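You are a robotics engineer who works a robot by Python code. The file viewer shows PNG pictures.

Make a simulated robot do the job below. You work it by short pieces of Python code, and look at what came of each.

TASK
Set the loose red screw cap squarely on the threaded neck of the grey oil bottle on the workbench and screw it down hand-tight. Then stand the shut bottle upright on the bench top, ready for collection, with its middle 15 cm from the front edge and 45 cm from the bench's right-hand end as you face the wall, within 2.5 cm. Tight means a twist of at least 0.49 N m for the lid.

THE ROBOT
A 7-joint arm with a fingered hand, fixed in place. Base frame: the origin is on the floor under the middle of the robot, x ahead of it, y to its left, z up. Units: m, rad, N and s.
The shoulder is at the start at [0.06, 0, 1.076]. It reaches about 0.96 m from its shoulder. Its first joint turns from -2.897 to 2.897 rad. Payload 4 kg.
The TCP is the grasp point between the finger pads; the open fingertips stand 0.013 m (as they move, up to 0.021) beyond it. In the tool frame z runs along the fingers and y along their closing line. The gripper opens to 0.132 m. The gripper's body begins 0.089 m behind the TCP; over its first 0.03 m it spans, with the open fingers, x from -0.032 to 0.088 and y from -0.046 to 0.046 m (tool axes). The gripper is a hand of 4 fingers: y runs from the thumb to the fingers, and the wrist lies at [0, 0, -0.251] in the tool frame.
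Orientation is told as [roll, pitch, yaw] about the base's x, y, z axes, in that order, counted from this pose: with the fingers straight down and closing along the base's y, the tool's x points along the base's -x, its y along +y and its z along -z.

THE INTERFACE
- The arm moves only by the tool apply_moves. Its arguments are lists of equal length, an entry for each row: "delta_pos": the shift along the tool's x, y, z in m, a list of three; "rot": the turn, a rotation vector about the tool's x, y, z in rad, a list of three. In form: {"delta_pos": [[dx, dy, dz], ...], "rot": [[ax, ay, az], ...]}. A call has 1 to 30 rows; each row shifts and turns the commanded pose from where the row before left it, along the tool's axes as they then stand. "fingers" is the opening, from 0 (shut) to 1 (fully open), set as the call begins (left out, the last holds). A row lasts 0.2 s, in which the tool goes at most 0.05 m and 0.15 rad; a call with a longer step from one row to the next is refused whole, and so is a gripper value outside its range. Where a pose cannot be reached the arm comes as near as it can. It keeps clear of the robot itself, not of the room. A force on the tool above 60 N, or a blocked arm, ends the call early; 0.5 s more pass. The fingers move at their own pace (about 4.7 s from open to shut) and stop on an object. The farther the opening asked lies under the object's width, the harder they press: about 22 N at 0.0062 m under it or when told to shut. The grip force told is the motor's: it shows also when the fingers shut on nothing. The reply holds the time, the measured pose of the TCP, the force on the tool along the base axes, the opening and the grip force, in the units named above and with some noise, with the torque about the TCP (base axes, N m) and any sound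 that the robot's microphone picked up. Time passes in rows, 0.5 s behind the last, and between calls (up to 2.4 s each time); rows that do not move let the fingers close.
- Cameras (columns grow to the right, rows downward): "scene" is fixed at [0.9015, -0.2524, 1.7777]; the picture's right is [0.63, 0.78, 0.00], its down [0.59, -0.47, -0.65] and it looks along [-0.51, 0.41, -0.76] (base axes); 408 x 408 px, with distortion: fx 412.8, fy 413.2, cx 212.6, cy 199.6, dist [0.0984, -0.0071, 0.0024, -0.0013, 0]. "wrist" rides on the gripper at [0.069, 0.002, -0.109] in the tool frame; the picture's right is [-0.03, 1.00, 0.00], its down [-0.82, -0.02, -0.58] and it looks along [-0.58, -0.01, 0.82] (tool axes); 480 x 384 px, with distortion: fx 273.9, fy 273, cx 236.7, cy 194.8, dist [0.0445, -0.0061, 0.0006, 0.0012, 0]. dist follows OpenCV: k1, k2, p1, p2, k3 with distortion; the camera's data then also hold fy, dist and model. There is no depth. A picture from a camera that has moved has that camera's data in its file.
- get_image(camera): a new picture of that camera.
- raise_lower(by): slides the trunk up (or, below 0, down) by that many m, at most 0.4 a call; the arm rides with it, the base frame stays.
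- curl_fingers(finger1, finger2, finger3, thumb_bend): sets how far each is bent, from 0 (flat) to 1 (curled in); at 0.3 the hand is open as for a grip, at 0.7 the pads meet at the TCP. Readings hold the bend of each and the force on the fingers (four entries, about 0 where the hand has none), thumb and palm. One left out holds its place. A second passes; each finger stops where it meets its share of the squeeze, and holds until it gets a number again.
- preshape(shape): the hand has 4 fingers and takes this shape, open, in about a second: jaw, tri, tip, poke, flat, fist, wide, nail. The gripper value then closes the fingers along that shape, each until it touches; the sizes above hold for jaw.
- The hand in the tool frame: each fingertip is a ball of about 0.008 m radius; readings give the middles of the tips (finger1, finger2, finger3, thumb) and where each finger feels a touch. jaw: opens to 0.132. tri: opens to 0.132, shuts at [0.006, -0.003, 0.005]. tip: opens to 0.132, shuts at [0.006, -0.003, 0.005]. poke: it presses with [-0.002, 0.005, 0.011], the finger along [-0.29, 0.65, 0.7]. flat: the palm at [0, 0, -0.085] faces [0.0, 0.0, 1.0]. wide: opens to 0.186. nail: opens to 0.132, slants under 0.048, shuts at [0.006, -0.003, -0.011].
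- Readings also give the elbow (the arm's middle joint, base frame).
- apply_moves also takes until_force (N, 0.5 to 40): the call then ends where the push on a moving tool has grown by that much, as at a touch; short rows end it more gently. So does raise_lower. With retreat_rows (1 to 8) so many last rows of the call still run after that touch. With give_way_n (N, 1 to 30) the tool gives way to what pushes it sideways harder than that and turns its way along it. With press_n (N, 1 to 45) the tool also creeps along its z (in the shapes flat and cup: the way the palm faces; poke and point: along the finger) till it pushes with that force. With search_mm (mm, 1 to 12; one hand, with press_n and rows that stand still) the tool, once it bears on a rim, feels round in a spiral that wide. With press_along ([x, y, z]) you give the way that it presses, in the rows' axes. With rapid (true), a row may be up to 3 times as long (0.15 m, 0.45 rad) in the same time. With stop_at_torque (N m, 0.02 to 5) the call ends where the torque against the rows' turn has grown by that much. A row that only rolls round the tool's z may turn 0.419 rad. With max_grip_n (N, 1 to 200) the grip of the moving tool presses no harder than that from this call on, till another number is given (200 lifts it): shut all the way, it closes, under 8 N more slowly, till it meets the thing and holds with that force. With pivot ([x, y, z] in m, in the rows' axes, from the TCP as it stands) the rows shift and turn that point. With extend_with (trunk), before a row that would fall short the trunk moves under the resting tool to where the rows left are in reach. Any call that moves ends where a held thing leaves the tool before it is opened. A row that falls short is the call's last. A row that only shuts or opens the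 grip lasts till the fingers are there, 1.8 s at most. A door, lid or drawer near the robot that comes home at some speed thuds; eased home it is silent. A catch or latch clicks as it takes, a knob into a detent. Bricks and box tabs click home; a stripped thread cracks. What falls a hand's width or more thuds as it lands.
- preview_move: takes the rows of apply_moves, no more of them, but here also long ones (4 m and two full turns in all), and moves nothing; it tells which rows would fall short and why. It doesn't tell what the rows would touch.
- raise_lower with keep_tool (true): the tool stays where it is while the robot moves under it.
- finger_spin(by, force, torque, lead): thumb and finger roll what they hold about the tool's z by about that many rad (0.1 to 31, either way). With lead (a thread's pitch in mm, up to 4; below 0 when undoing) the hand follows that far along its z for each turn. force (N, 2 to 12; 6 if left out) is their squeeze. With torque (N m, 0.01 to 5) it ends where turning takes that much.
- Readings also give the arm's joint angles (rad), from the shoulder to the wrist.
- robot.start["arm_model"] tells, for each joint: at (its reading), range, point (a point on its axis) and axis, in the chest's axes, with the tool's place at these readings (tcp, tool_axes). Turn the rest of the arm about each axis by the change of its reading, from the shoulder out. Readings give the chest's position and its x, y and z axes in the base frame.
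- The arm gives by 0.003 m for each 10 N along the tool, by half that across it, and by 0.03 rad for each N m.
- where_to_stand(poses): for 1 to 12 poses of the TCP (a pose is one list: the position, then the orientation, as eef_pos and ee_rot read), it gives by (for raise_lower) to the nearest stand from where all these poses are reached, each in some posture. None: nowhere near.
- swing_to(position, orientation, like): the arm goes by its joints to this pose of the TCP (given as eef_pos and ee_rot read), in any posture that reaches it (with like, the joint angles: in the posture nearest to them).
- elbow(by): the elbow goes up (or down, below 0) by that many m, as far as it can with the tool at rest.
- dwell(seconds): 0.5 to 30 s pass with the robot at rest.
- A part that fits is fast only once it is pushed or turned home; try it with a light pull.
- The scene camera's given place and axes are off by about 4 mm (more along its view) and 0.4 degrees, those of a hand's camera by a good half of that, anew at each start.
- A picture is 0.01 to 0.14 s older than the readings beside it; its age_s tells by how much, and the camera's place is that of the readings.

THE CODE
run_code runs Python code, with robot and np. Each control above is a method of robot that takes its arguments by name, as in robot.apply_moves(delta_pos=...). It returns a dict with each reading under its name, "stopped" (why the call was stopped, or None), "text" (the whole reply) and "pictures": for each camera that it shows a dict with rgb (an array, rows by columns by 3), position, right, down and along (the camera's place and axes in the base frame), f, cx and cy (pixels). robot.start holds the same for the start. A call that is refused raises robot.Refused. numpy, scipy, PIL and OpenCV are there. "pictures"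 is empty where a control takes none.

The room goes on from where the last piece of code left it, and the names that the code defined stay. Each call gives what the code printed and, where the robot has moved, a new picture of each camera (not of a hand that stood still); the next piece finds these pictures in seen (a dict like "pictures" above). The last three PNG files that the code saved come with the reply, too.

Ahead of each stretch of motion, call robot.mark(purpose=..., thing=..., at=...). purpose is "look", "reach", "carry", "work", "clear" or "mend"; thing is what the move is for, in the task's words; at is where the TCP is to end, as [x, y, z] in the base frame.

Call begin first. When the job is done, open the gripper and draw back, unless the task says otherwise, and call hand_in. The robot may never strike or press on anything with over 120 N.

Request:
begin()

```text
The code runs in /workdir/runs/start0.
t: 0.0
eef_pos: [0.3799, -0.1644, 1.2832]
ee_rot: [0.001, 0.0, 0.001]
wrist_force: [0.5, 0.8, -0.8]
ft_torque: [0.01, 0.02, 0.0]
opening: 0.1317
finger_force: 0.1
shape: jaw
bend: [0.3, 0.3, 0.3, 0.3]
finger forces: [0.0, 0.0, 0.0, 0.1, 0.0, 0.1]
fingertips: [[0.0178, 0.0743, 0.005], [-0.0179, 0.0735, 0.0053], [-0.0176, -0.0743, 0.0053], [0.0177, -0.0747, 0.0057]]
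joint angles: [0.909, 0.003, 0.438, 1.412, 0.0, 1.726, -2.042]
elbow: [0.0935, -0.0174, 1.4493]
trunk travel left (down, up): [-0.521, 0.069]
chest position: [-0.0004, 0.0015, 1.0761]
chest axes: [[1.0, 0.0, -0.0001], [0.0, 1.0, 0.0], [0.0001, 0.0, 1.0]]
at 0 s; pictures: scene, wrist
```

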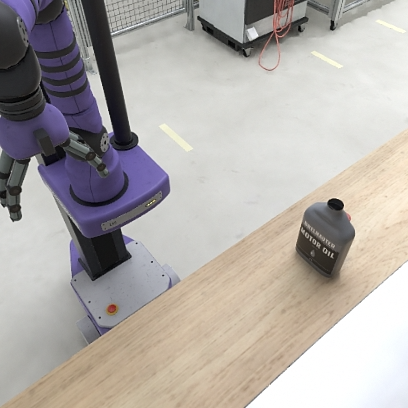

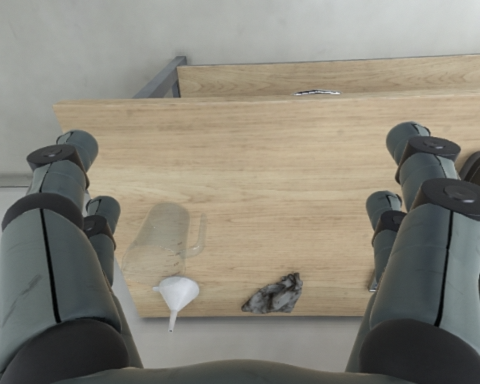

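```python
import cv2, json
from PIL import Image
s=robot.start
for k,v in s.items():
    if k not in('pictures','text'): print(k,v)
for c,p in s['pictures'].items():
    print(c,{k:v for k,v in p.items() if k!='rgb'})
def save(p,name,sc=3,box=None):
    im=p['rgb'] if isinstance(p,dict) else p
    if box: im=im[box[1]:box[3],box[0]:box[2]]
    im=cv2.resize(np.ascontiguousarray(im).astype(np.uint8),None,fx=sc,fy=sc,interpolation=cv2.INTER_CUBIC)
    Image.fromarray(im).save(name)
save(s['pictures']['scene'],'scene.png',3)
save(s['pictures']['wrist'],'wrist.png',3)
save(s['pictures']['scene'],'scene_z.png',9,(275,180,385,290))
```

```text
stopped None
t 0.0
eef_pos [0.3799, -0.1644, 1.2832]
ee_rot [0.001, 0.0, 0.001]
wrist_force [0.5, 0.8, -0.8]
ft_torque [0.01, 0.02, 0.0]
opening 0.1317
finger_force 0.1
shape jaw
bend [0.3, 0.3, 0.3, 0.3]
finger forces [0.0, 0.0, 0.0, 0.1, 0.0, 0.1]
fingertips [[0.0178, 0.0743, 0.005], [-0.0179, 0.0735, 0.0053], [-0.0176, -0.0743, 0.0053], [0.0177, -0.0747, 0.0057]]
joint angles [0.909, 0.003, 0.438, 1.412, 0.0, 1.726, -2.042]
elbow [0.0935, -0.0174, 1.4493]
trunk travel left (down, up) [-0.521, 0.069]
chest position [-0.0004, 0.0015, 1.0761]
chest axes [[1.0, 0.0, -0.0001], [0.0, 1.0, 0.0], [0.0001, 0.0, 1.0]]
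arm_model {'at': [0.90897, 0.00262, 0.43825, 1.41267, -0.00087, 1.72631, -2.04134], 'range': [[-2.86234, 2.86234], [-1.46608, 2.05949], [-2.56563, 2.56563], [0.03491, 2.56563], [-2.86234, 2.86234], [-2.00713, 2.00713], [-3.00197, 3.00197]], 'point': [[0.0599, 0.0, -0.1654], [0.0599, 0.0, 0.0002], [0.06, -0.0003, 0.1111], [0.0939, -0.0178, 0.3697], [0.1817, -0.0626, 0.4232], [0.3795, -0.1633, 0.4581], [0.3796, -0.1633, 0.3881]], 'axis': [[0.0001, 0.0, -1.0], [0.7889, 0.6146, 0.0001], [0.0015, -0.0022, 1.0], [0.4535, 0.8913, 0.0012], [0.8804, -0.4482, 0.1552], [0.4536, 0.8912, 0.0004], [0.0005, 0.0002, -1.0]], 'slides': [False, False, False, False, False, False, False], 'tcp': [0.3797, -0.1633, 0.2067], 'tool_axes': [[-1.0, 0.0002, -0.0005], [0.0002, 1.0, 0.0002], [0.0005, 0.0002, -1.0]]}
scene {'position': array([ 0.9015, -0.2524,  1.7777]), 'right': array([0.626 , 0.7798, 0.    ]), 'down': array([ 0.5904, -0.474 , -0.6532]), 'along': array([-0.5094,  0.4089, -0.7572]), 'f': 412.8, 'cx': 212.6, 'cy': 199.6, 'fy': 413.2, 'dist': array([ 0.0984, -0.0071,  0.0024, -0.0013,  0.    ]), 'model': 'radial', 'age_s': 0.048}
wrist {'position': array([ 0.3109, -0.1605,  1.3925]), 'right': array([2.550e-02, 9.997e-01, 6.000e-04]), 'down': array([ 0.817 , -0.0212,  0.5762]), 'along': array([ 0.576 , -0.0143, -0.8173]), 'f': 273.9, 'cx': 236.7, 'cy': 194.8, 'fy': 273.0, 'dist': array([ 0.0445, -0.0061,  0.0006,  0.0012,  0.    ]), 'model': 'radial', 'age_s': 0.023}
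at 0 s; pictures: scene.png, wrist.png, scene_z.png
```

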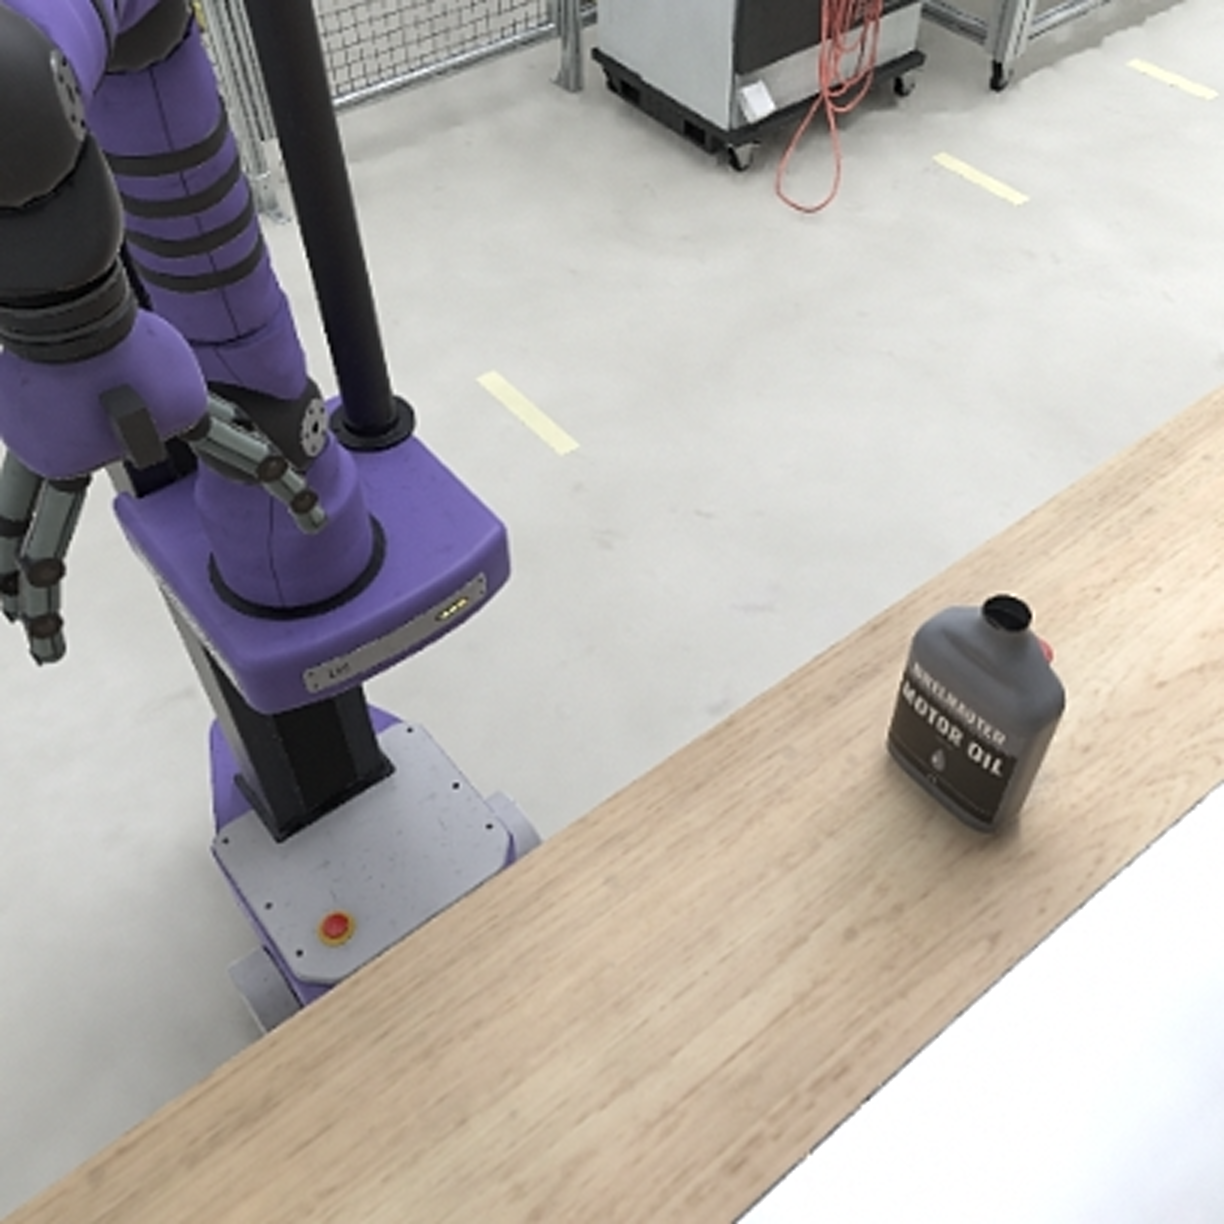

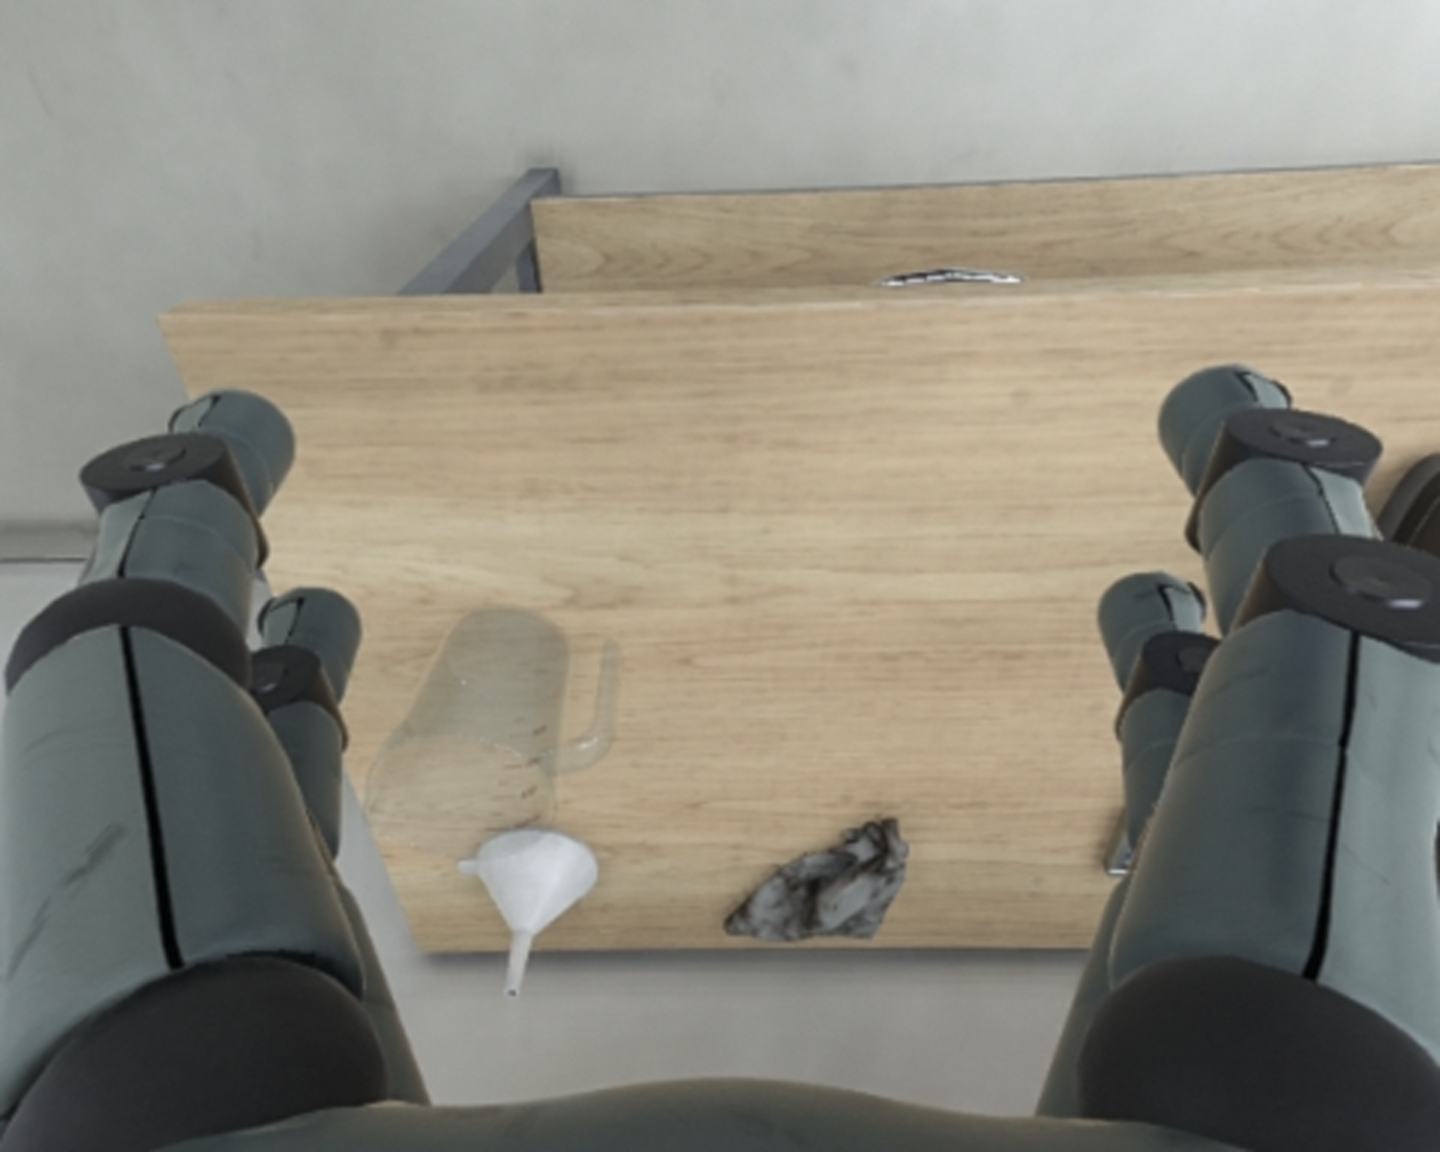

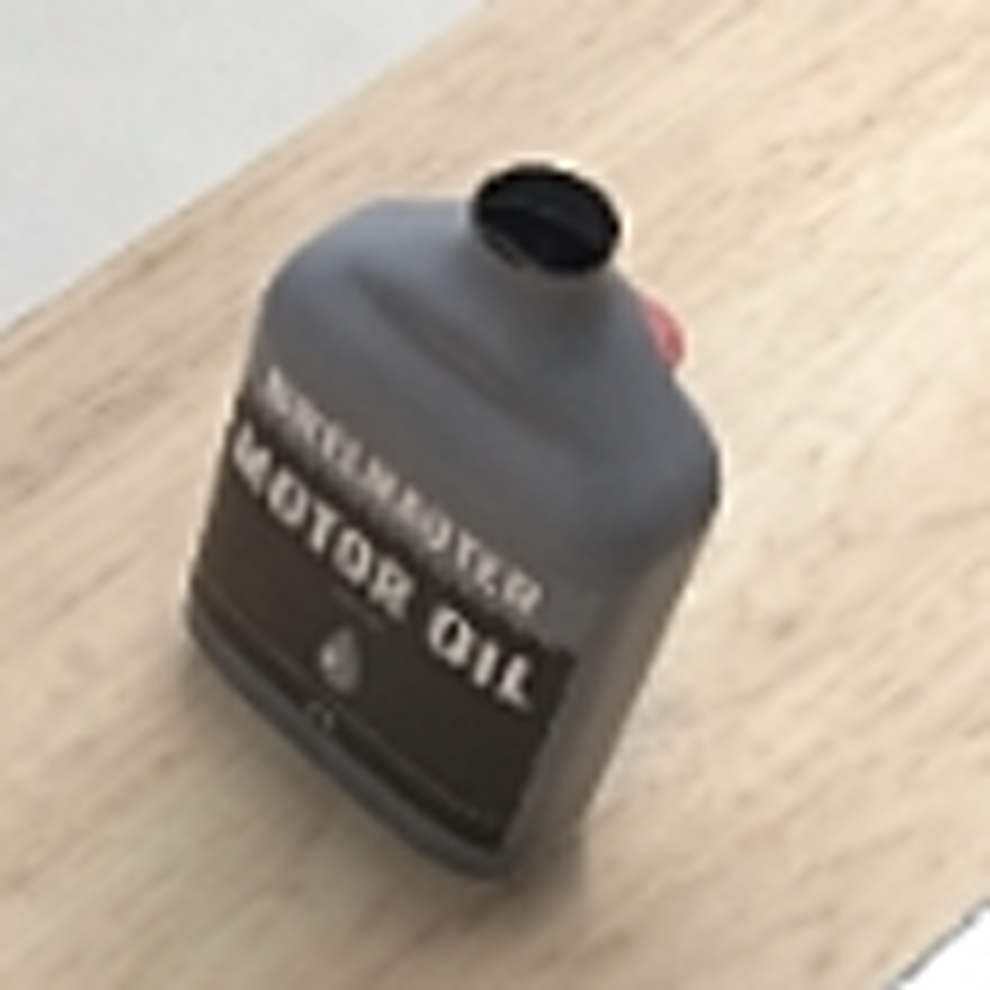

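```python
from scipy.spatial.transform import Rotation as Rot
from scipy.optimize import least_squares
from scipy.ndimage import map_coordinates
np.set_printoptions(precision=4,suppress=True)
def K(p): return np.array([[p['f'],0,p['cx']],[0,p['fy'],p['cy']],[0,0,1.]])
def Rc(p): return np.array([p['right'],p['down'],p['along']],float).T
def ray(p,uv):
    uv=np.array(uv,float).reshape(-1,1,2)
    n=cv2.undistortPoints(uv,K(p),np.array(p['dist'],float)).reshape(-1,2)
    d=np.c_[n,np.ones(len(n))]@Rc(p).T
    d/=np.linalg.norm(d,axis=1)[:,None]
    return d
def proj(p,X):
    X=np.array(X,float).reshape(-1,3)
    Xc=(X-p['position'])@np.linalg.inv(Rc(p)).T
    uv,_=cv2.projectPoints(Xc,np.zeros(3),np.zeros(3),K(p),np.array(p['dist'],float))
    return uv.reshape(-1,2)
def onz(p,uv,z):
    d=ray(p,uv); t=(z-p['position'][2])/d[:,2]
    return p['position']+d*t[:,None]
def avgpic(cam,n=8):
    ps=[robot.get_image(camera=cam)['pictures'][cam] for _ in range(n)]
    p=dict(ps[0]); p['rgb']=np.mean([q['rgb'].astype(float) for q in ps],0)
    for k in('position','right','down','along'): p[k]=np.mean([q[k] for q in ps],0)
    return p
r=robot.get_image(camera='scene'); print(r.keys(), r.get('t'), r['text'])
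S0=avgpic('scene'); W0=avgpic('wrist')
print({k:v for k,v in W0.items() if k!='rgb'})
def edge(p,a,b,n=30,w=5,feat=lambda im:im[...,0]-im[...,2]):
    F=feat(p['rgb'].astype(float)); a=np.array(a,float);b=np.array(b,float)
    t=(b-a)/np.linalg.norm(b-a); nn=np.array([-t[1],t[0]]); out=[]
    ss=np.arange(-w,w+.01,.1)
    for u in np.linspace(0,1,n):
        c=a+(b-a)*u
        pr=np.mean([map_coordinates(F,[(c[1]+k*t[1]+ss*nn[1]),(c[0]+k*t[0]+ss*nn[0])],order=3,mode='nearest') for k in(-1,0,1)],0)
        g=np.abs(np.gradient(pr)); i=g.argmax(); out.append(c+ss[i]*nn)
    return np.array(out)
es=edge(S0,(12,403),(402,133))
for z in (0.8,0.85,0.9,0.95):
    print(z,onz(S0,es[::7],z)[:,:2].tolist())
    print('  w',onz(W0,[(53,105),(200,103),(350,98),(470,94)],z)[:,:2].round(4).tolist())
save(W0['rgb'][::-1,::-1],'w.png',3)
save(W0,'w2.png',8,(40,80,180,150))
save(W0,'w3.png',8,(340,70,480,200))
```

```text
dict_keys(['stopped', 'text', 'taken', 'pictures']) None taken
{'position': array([ 0.3109, -0.1605,  1.3925]), 'right': array([0.0255, 0.9997, 0.0006]), 'down': array([ 0.817 , -0.0212,  0.5762]), 'along': array([ 0.576 , -0.0143, -0.8173]), 'f': 273.9, 'cx': 236.7, 'cy': 194.8, 'fy': 273.0, 'dist': array([ 0.0445, -0.0061,  0.0006,  0.0012,  0.    ]), 'model': 'radial', 'age_s': 0.023}
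0.8 [[0.411206620664236, -0.41557911223793725], [0.4113350540368005, -0.19616783522441622], [0.4120599017602865, 0.08811862192328618], [0.41275002515022247, 0.4553568766501119], [0.4137324145798462, 0.9241956587244908]]
  w [[0.4854, -0.5533], [0.4864, -0.243], [0.4855, 0.0727], [0.4874, 0.3123]]
0.85 [[0.4362804357064659, -0.4072340620058652], [0.43640230094092236, -0.19904357240226137], [0.4370900796389667, 0.0707043526216965], [0.4377449098208667, 0.4191618844924914], [0.43867705943103535, 0.8640240488889337]]
  w [[0.4706, -0.5201], [0.4716, -0.236], [0.4708, 0.053], [0.4725, 0.2724]]
0.9 [[0.4613542507486959, -0.3988890117737931], [0.4614695478450443, -0.2019193095801065], [0.46212025751764696, 0.05329008332010671], [0.4627397944915109, 0.38296689233487097], [0.4636217042822246, 0.8038524390533759]]
  w [[0.4559, -0.487], [0.4567, -0.2291], [0.456, 0.0334], [0.4576, 0.2325]]
0.95 [[0.4864280657909258, -0.39054396154172105], [0.48653679474916617, -0.20479504675795163], [0.4871504353963272, 0.03587581401851697], [0.4877346791621552, 0.3467719001772504], [0.4885663491334138, 0.7436808292178185]]
  w [[0.4412, -0.4538], [0.4419, -0.2221], [0.4413, 0.0137], [0.4427, 0.1926]]
at 0 s; pictures: w.png, w2.png, w3.png
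```

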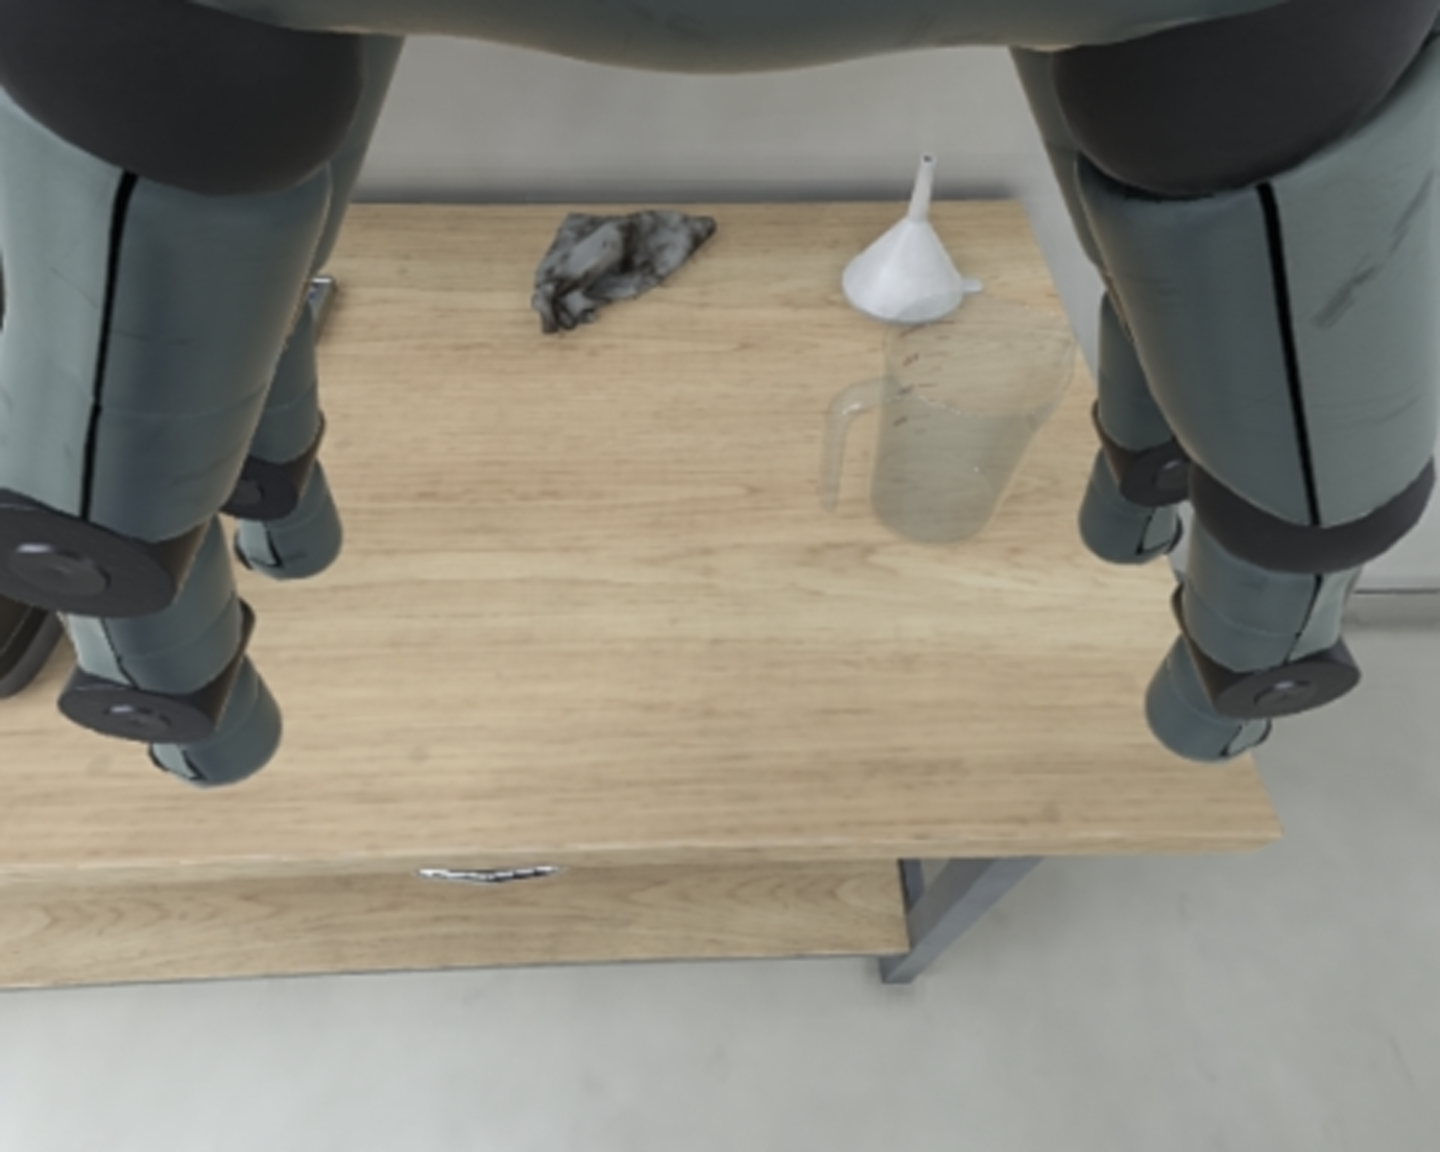

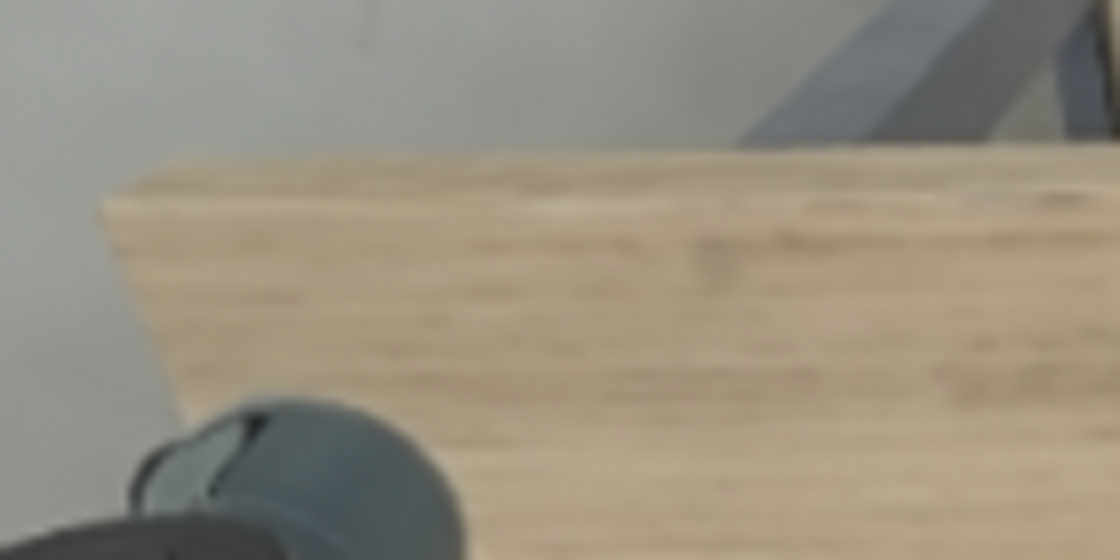

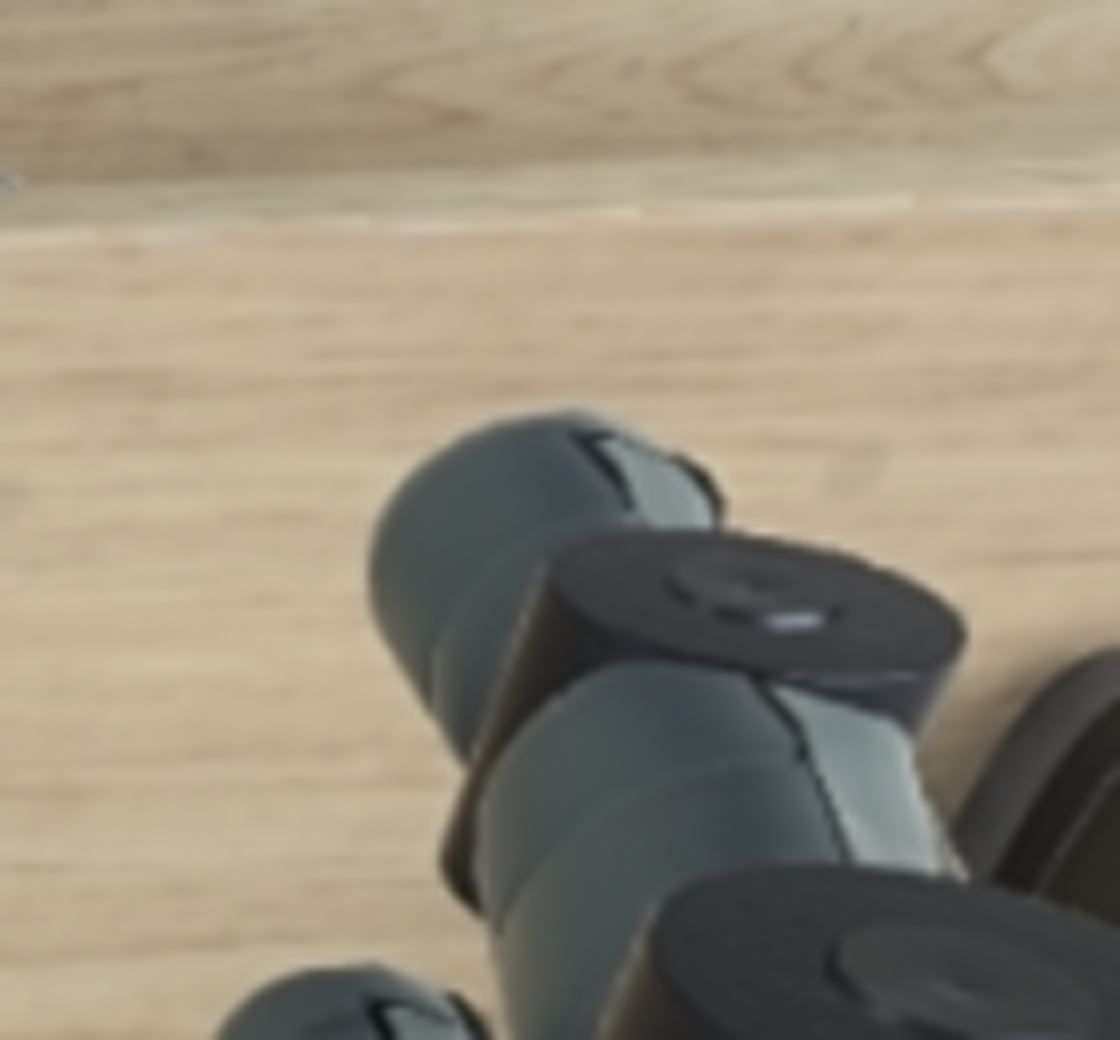

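```python
ZB=0.893
def zs(u,v,box=(275,180),sc=9): return (box[0]+(u+.5)/sc-.5, box[1]+(v+.5)/sc-.5)
print('base',onz(S0,[zs(185,620),zs(205,665),zs(330,775),zs(450,872),zs(500,882),zs(570,830)],ZB))
for z in np.arange(1.03,1.14,.01): print(round(z,3),onz(S0,[zs(546,220),zs(472,205),zs(622,235)],z)[:,:2].round(4).tolist())
print('cap',onz(S0,[zs(685,345),zs(650,298)],ZB+.015))
print('wrist base',onz(W0,[(459,174),(467,159),(478,151)],ZB))
print('right end',onz(W0,[(52.3,105.5),(62.5,131.5),(139,316)],ZB))
print('back',onz(W0,[(200,316),(350,315)],ZB))
print('jug, funnel, rag, tool',onz(W0,[(169,220),(178,290),(272,295),(372,290)],ZB))
print('white edge',onz(S0,[(245,407),(407,262)],ZB),onz(S0,[(245,407),(407,262)],1.6))
```

```text
base [[0.5668 0.2869 0.893 ]
 [0.5807 0.2802 0.893 ]
 [0.6266 0.2808 0.893 ]
 [0.6667 0.2833 0.893 ]
 [0.6769 0.2914 0.893 ]
 [0.678  0.3185 0.893 ]]
1.03 [[0.5896, 0.368], [0.5742, 0.3571], [0.6051, 0.3793]]
1.04 [[0.5938, 0.3597], [0.5786, 0.3489], [0.6091, 0.3708]]
1.05 [[0.5979, 0.3514], [0.583, 0.3408], [0.613, 0.3624]]
1.06 [[0.6021, 0.3431], [0.5874, 0.3326], [0.617, 0.3539]]
1.07 [[0.6063, 0.3348], [0.5917, 0.3245], [0.621, 0.3455]]
1.08 [[0.6104, 0.3265], [0.5961, 0.3163], [0.6249, 0.337]]
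1.09 [[0.6146, 0.3182], [0.6005, 0.3082], [0.6289, 0.3286]]
1.1 [[0.6188, 0.3099], [0.6049, 0.3], [0.6328, 0.3201]]
1.11 [[0.623, 0.3016], [0.6093, 0.2919], [0.6368, 0.3117]]
1.12 [[0.6271, 0.2933], [0.6136, 0.2837], [0.6408, 0.3032]]
1.13 [[0.6313, 0.285], [0.618, 0.2756], [0.6447, 0.2948]]
cap [[0.5956 0.4633 0.908 ]
 [0.5778 0.4695 0.908 ]]
wrist base [[0.6219 0.2905 0.893 ]
 [0.5871 0.2906 0.893 ]
 [0.57   0.3032 0.893 ]]
right end [[ 0.4588 -0.4932  0.893 ]
 [ 0.5074 -0.4948  0.893 ]
 [ 1.1284 -0.4928  0.893 ]]
back [[ 1.1362 -0.2992  0.893 ]
 [ 1.1382  0.1765  0.893 ]]
jug, funnel, rag, tool [[ 0.7323 -0.3322  0.893 ]
 [ 1.0007 -0.3501  0.893 ]
 [ 1.0321 -0.0736  0.893 ]
 [ 1.0112  0.2135  0.893 ]]
white edge [[ 0.7595 -0.0575  0.893 ]
 [ 0.7627  0.4719  0.893 ]] [[ 0.873  -0.2133  1.6   ]
 [ 0.8736 -0.1069  1.6   ]]
at 0 s; pictures: none, as the robot has not moved
```

```python
R0=np.diag([-1.,1,-1])
def Rof(rpy): return Rot.from_euler('xyz',rpy).as_matrix()@R0
last=robot.start
def pose(r=None):
    r=r or last
    return np.array(r['eef_pos']),Rof(r['ee_rot'])
def rows(p0,Ra,Ps,Rs):
    dp=[];dr=[];p=np.array(p0,float);R=Ra
    for P,Rn in zip(Ps,Rs):
        dp.append((R.T@(P-p)).tolist()); dr.append(Rot.from_matrix(R.T@Rn).as_rotvec().tolist()); p=P;R=Rn
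    return dp,dr
def bez(ctrl,n,ease=True):
    ctrl=np.array(ctrl,float); from math import comb
    m=len(ctrl)-1; t=np.linspace(0,1,400)
    C=sum(comb(m,i)*((1-t)**(m-i)*t**i)[:,None]*ctrl[i] for i in range(m+1))
    L=np.r_[0,np.cumsum(np.linalg.norm(np.diff(C,axis=0),axis=1))]
    v=np.minimum(np.minimum(np.arange(n)+1,n-np.arange(n))/3,1) if ease else np.ones(n)
    s=np.cumsum(v)/v.sum()
    return np.array([np.interp(s*L[-1],L,C[:,k]) for k in range(3)]).T,s
def path(p0,Ra,ctrl,rpy,n):
    Ps,s=bez([p0]+list(ctrl),n)
    rv=Rot.from_matrix(Rof(rpy)@Ra.T).as_rotvec()
    return Ps,[Rot.from_rotvec(rv*k).as_matrix()@Ra for k in s]
def show(r):
    global last; last=r; print(r['text'])
for ps in ([[0.58,0.455,0.905,0,0,0.3]],[[0.58,0.455,0.905,0,0,0.3],[0.62,0.312,1.10,0,0,1.7],[0.62,0.312,1.14,0,0,1.7],[0.58,0.455,0.96,0,0,0.3],[0.608,-0.043,1.10,0,0,0]]):
    print(robot.where_to_stand(poses=ps))
p0,Ra=pose()
Ps=[np.array(x) for x in([0.48,0.27,1.2],[0.55,0.43,1.02],[0.58,0.455,0.96],[0.58,0.455,0.905],[0.58,0.455,0.96],[0.55,0.42,1.12],[0.62,0.312,1.14],[0.62,0.312,1.10])]
Rs=[Rof([0,0,y]) for y in(0.2,0.4,0.4,0.4,0.4,0.8,1.7,1.7)]
dp,dr=rows(p0,Ra,Ps,Rs)
print(robot.preview_move(delta_pos=dp,rot=dr))
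```

```text
{'stopped': None, 'text': 'by: None', 'by': None, 'pictures': {}}
{'stopped': None, 'text': 'by: None', 'by': None, 'pictures': {}}
{'stopped': None, 'text': 'would fall short: row 6, 7 (row 6: the arm is stretched; short by 0.032 m and 0.07 rad; another posture of the arm reaches the last pose; with extend_with the robot looks for a place from which the rows are in reach)\nfingertips at the last pose, as now bent (base frame): [[0.549, 0.285, 1.094], [0.545, 0.321, 1.094], [0.692, 0.34, 1.094], [0.696, 0.304, 1.094]]', 'would fall short': 'row 6, 7 (row 6: the arm is stretched; short by 0.032 m and 0.07 rad; another posture of the arm reaches the last pose; with extend_with the robot looks for a place from which the rows are in reach)', 'fingertips at the last pose, as now bent (base frame)': [[0.549, 0.285, 1.094], [0.545, 0.321, 1.094], [0.692, 0.34, 1.094], [0.696, 0.304, 1.094]], 'pictures': {}}
at 0 s; pictures: scene, wrist
```

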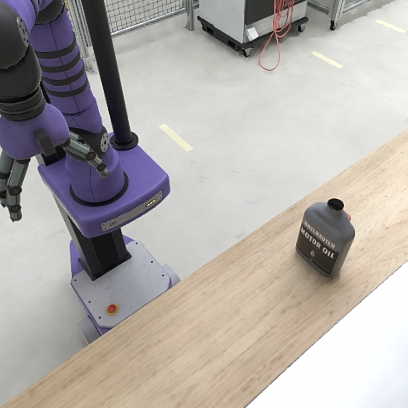

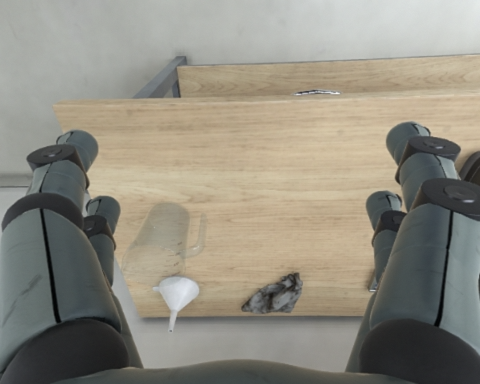

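```python
AM=robot.start['arm_model']
at=np.array(AM['at']);rng=np.array(AM['range']);pts=np.array(AM['point']);axs=np.array(AM['axis'])
def fk(q,chest=np.array([0,0,1.0761])):
    R=np.eye(3);t=np.zeros(3);J=[]
    for i in range(7):
        J.append(R@pts[i]+t+chest)
        Ri=Rot.from_rotvec(axs[i]/np.linalg.norm(axs[i])*(q[i]-at[i])).as_matrix()
        t=t+R@(pts[i]-Ri@pts[i]);R=R@Ri
    return R@np.array(AM['tcp'])+t+chest,R@np.array(AM['tool_axes']).T,np.array(J)
for q4 in (0.035,0.1,0.2,0.25,0.3,0.4,0.5,0.6,0.7,0.8,1.0):
    q=at.copy();q[3]=q4;J=fk(q)[2];print(q4,np.linalg.norm(J[5]-J[1]).round(4))
for P in ([0.58,0.455,0.905],[0.58,0.455,0.96],[0.62,0.312,1.10],[0.62,0.312,1.14],[0.608,-0.043,1.1]):
    print(P,[np.linalg.norm(np.array(P)+[0,0,.251]-[0.06,0,h]).round(3) for h in(1.076,1.145)],robot.where_to_stand(poses=[P+[0,0,0.3]])['by'])
```

```text
0.035 0.7012
0.1 0.7028
0.2 0.704
0.25 0.7039
0.3 0.7033
0.4 0.701
0.5 0.6968
0.6 0.691
0.7 0.6834
0.8 0.6741
1.0 0.6505
[0.58, 0.455, 0.905] [np.float64(0.696), np.float64(0.691)] None
[0.58, 0.455, 0.96] [np.float64(0.704), np.float64(0.694)] None
[0.62, 0.312, 1.1] [np.float64(0.698), np.float64(0.673)] None
[0.62, 0.312, 1.14] [np.float64(0.714), np.float64(0.687)] None
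[0.608, -0.043, 1.1] [np.float64(0.615), np.float64(0.587)] 0.0
at 0 s; pictures: scene, wrist
```

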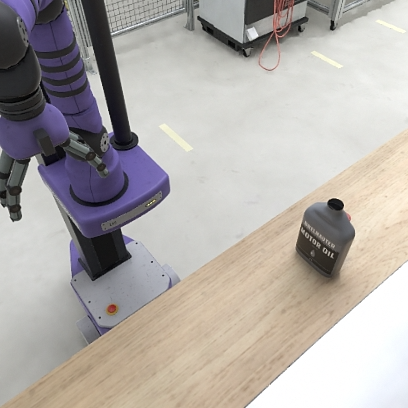

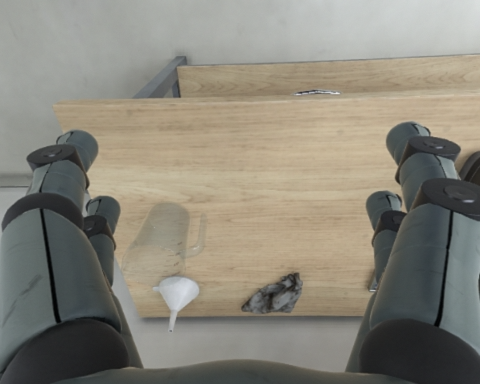

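```python
# camera in tool frame
pT,RT=pose(robot.start)
camP=RT.T@(W0['position']-pT); camR=RT.T@Rc(W0)
def vcam(P,rpy):
    R=Rof(rpy); c=dict(W0); c['position']=np.array(P)+R@camP; M=R@camR
    c['right'],c['down'],c['along']=M.T; return c
print(proj(vcam([0.485,0.29,1.18],[0,0,0.3]),[[0.62,0.312,1.10],[0.58,0.455,0.905],[0.565,0.28,ZB],[0.565,0.345,ZB]]))
robot.mark(purpose='reach',thing='red screw cap',at=[0.58,0.455,0.91])
show(robot.raise_lower(by=0.068,keep_tool=True))
p0,Ra=pose()
Ps,Rs=path(p0,Ra,[[0.43,0.12,1.26],[0.485,0.29,1.18]],[0,0,0.3],13)
dp,dr=rows(p0,Ra,Ps,Rs)
r=robot.apply_moves(delta_pos=dp,rot=dr);show(r)
W1=avgpic('wrist');S1=avgpic('scene')
save(W1,'w.png',3)
```

```text
[[219.1828 253.4492]
 [320.2826 160.6799]
 [214.2313 119.942 ]
 [256.0269 131.2294]]
t: 1.7
eef_pos: [0.3808, -0.1632, 1.2833]
ee_rot: [0.001, 0.0, 0.001]
wrist_force: [0.3, 1.5, 0.6]
ft_torque: [0.03, -0.01, 0.03]
opening: 0.1317
finger_force: 0.0
shape: jaw
bend: [0.3, 0.3, 0.3, 0.3]
finger forces: [0.0, 0.0, 0.0, 0.0, 0.1, 0.0]
fingertips: [[0.0178, 0.0743, 0.005], [-0.0179, 0.0735, 0.0053], [-0.0176, -0.0743, 0.0053], [0.0177, -0.0747, 0.0057]]
joint angles: [0.892, -0.03, 0.407, 1.648, 0.012, 1.52, -2.056]
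elbow: [0.0831, -0.0075, 1.5138]
trunk travel left (down, up): [-0.589, 0.001]
chest position: [-0.0014, -0.0001, 1.1422]
chest axes: [[1.0, 0.0, -0.0001], [0.0, 1.0, 0.0], [0.0001, 0.0, 1.0]]
t: 4.7
eef_pos: [0.4846, 0.2891, 1.1798]
ee_rot: [-0.003, 0.001, 0.297]
wrist_force: [-0.5, 0.1, 0.4]
ft_torque: [-0.01, 0.0, -0.03]
opening: 0.1317
finger_force: 0.0
shape: jaw
bend: [0.3, 0.3, 0.3, 0.3]
finger forces: [0.0, 0.0, 0.0, 0.0, 0.0, 0.0]
fingertips: [[0.0178, 0.0743, 0.005], [-0.0179, 0.0735, 0.0053], [-0.0176, -0.0743, 0.0053], [0.0177, -0.0747, 0.0057]]
joint angles: [-0.044, 0.539, 0.876, 1.375, -0.414, 1.417, -0.958]
elbow: [0.2689, 0.0377, 1.4495]
joints allow a turn about the tool's z of: [4.363, -2.443]
trunk travel left (down, up): [-0.589, 0.001]
chest position: [0.0003, 0.0005, 1.1439]
chest axes: [[1.0, 0.0, 0.0], [0.0, 1.0, 0.0], [0.0, 0.0, 1.0]]
at 5 s; pictures: scene, wrist, w.png
```

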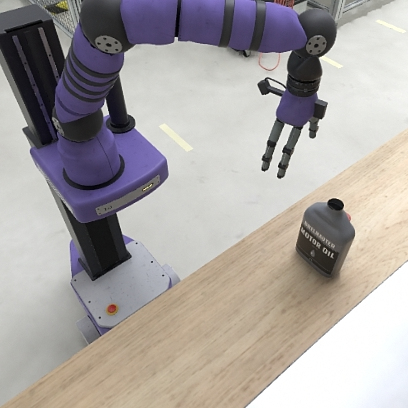

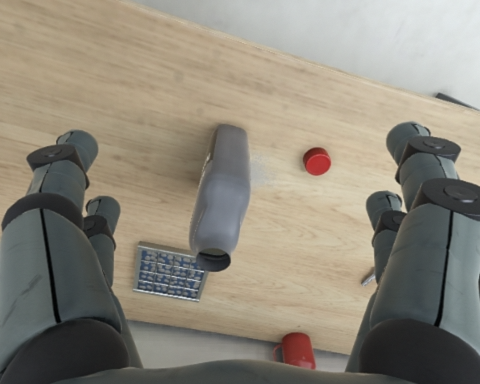

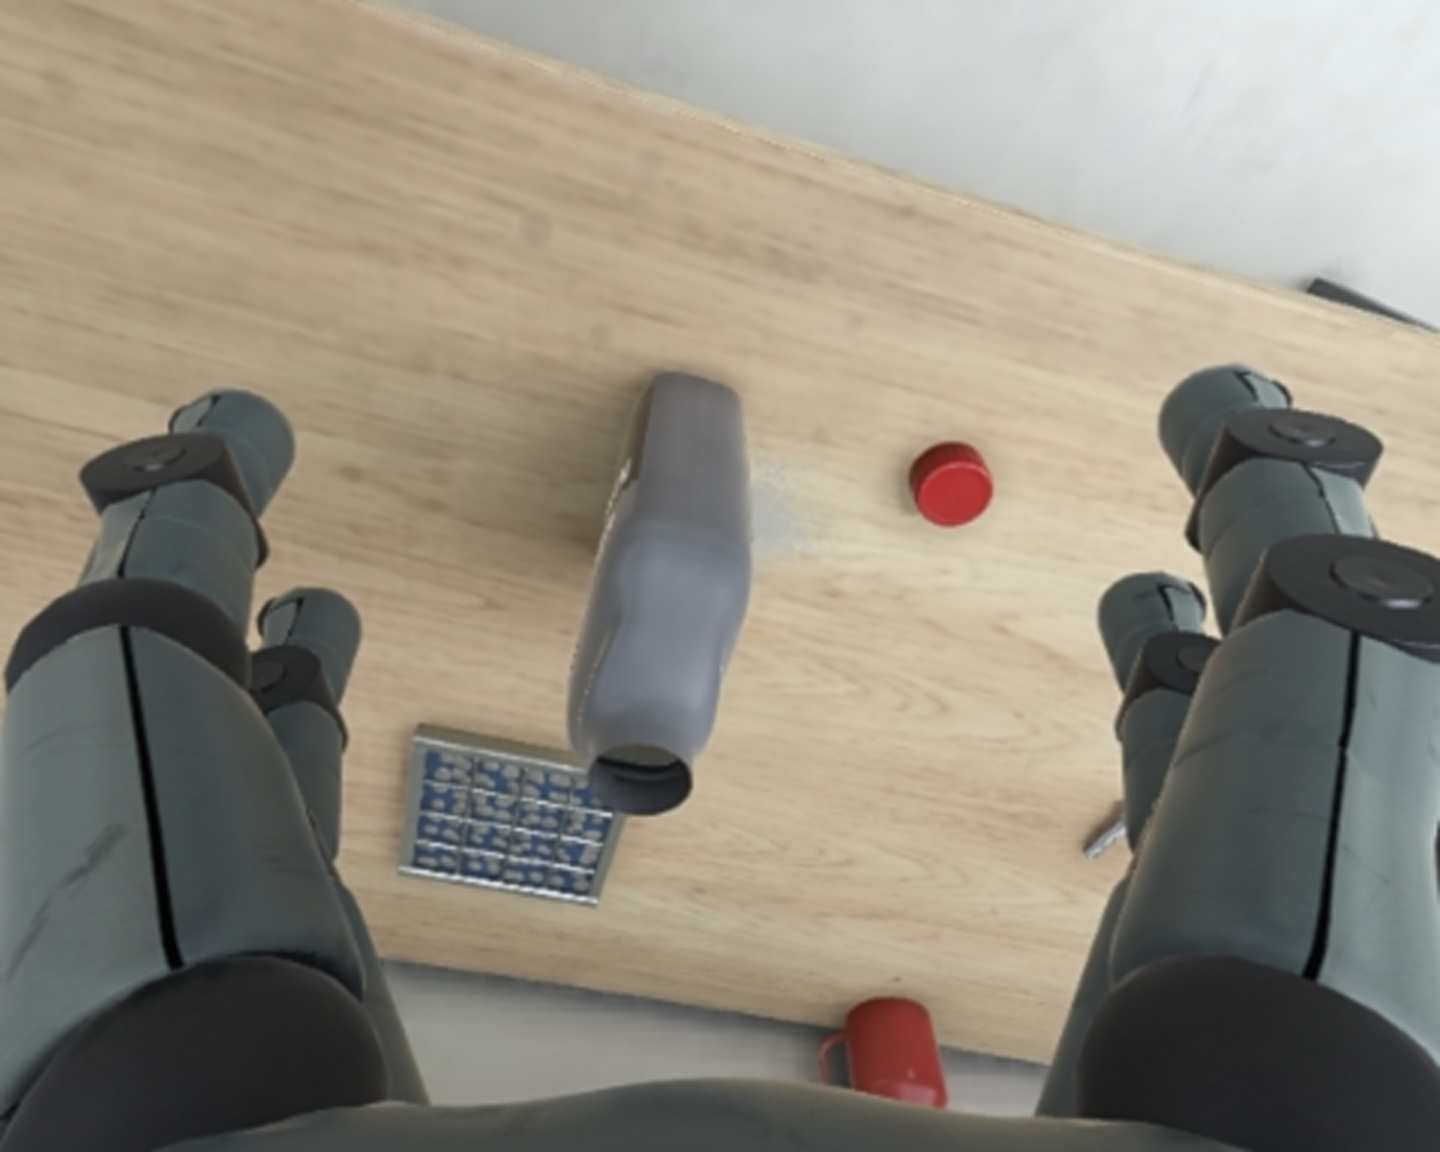

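```python
def circ(c,r,n=72):
    a=np.linspace(0,2*np.pi,n,endpoint=False); return np.array(c)+r*np.c_[np.cos(a),np.sin(a),0*a]
def overlay(p,box,sc,curves,name,gain=1):
    im=np.clip(p['rgb'][box[1]:box[3],box[0]:box[2]]*float(gain),0,255).astype(np.uint8)
    im=cv2.resize(im,None,fx=sc,fy=sc,interpolation=cv2.INTER_CUBIC)
    for X in curves:
        for u,v in (proj(p,X)-box[:2]+.5)*sc-.5:
            cv2.circle(im,(int(round(u)),int(round(v))),1,(0,255,0),-1)
    Image.fromarray(im).save(name)
def tri(obs):
    A=np.zeros((3,3));b=np.zeros(3)
    for p,uv in obs:
        d=ray(p,uv)[0];M=np.eye(3)-np.outer(d,d);A+=M;b+=M@p['position']
    X=np.linalg.solve(A,b); return X,[proj(p,X)[0]-uv for p,uv in obs]
N,res=tri([(S0,zs(546,220)),(W1,(212.9,259.2))]);print(N,res)
for h in(.015,.02,.025,.03): print(h,onz(W1,[(317.3,164.4)],ZB+h))
C=onz(W1,[(317.3,164.4)],ZB+.024)[0]
overlay(W1,(180,225,250,285),14,[circ(N,.018)],'a.png',1.3)
overlay(W1,(292,138,342,186),18,[circ(C,.0215),circ(C-[0,0,.024],.0215)],'b.png')
overlay(S0,(315,190,360,230),20,[circ(N,.018),circ(C,.0215),circ(C-[0,0,.024],.0215)],'c.png')
print(onz(W1,[(135,6.5),(240,42.5),(300,63),(400,92),(470,111)],ZB))
```

```text
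[0.6213 0.3051 1.106 ] [array([ 0.0633, -0.0356]), array([-0.0993, -0.1153])]
0.015 [[0.5847 0.4497 0.908 ]]
0.02 [[0.5825 0.4473 0.913 ]]
0.025 [[0.5803 0.445  0.918 ]]
0.03 [[0.5781 0.4427 0.923 ]]
[[0.4571 0.1584 0.893 ]
 [0.4582 0.287  0.893 ]
 [0.4596 0.369  0.893 ]
 [0.4579 0.5151 0.893 ]
 [0.456  0.6239 0.893 ]]
at 5 s; pictures: a.png, b.png, c.png
```

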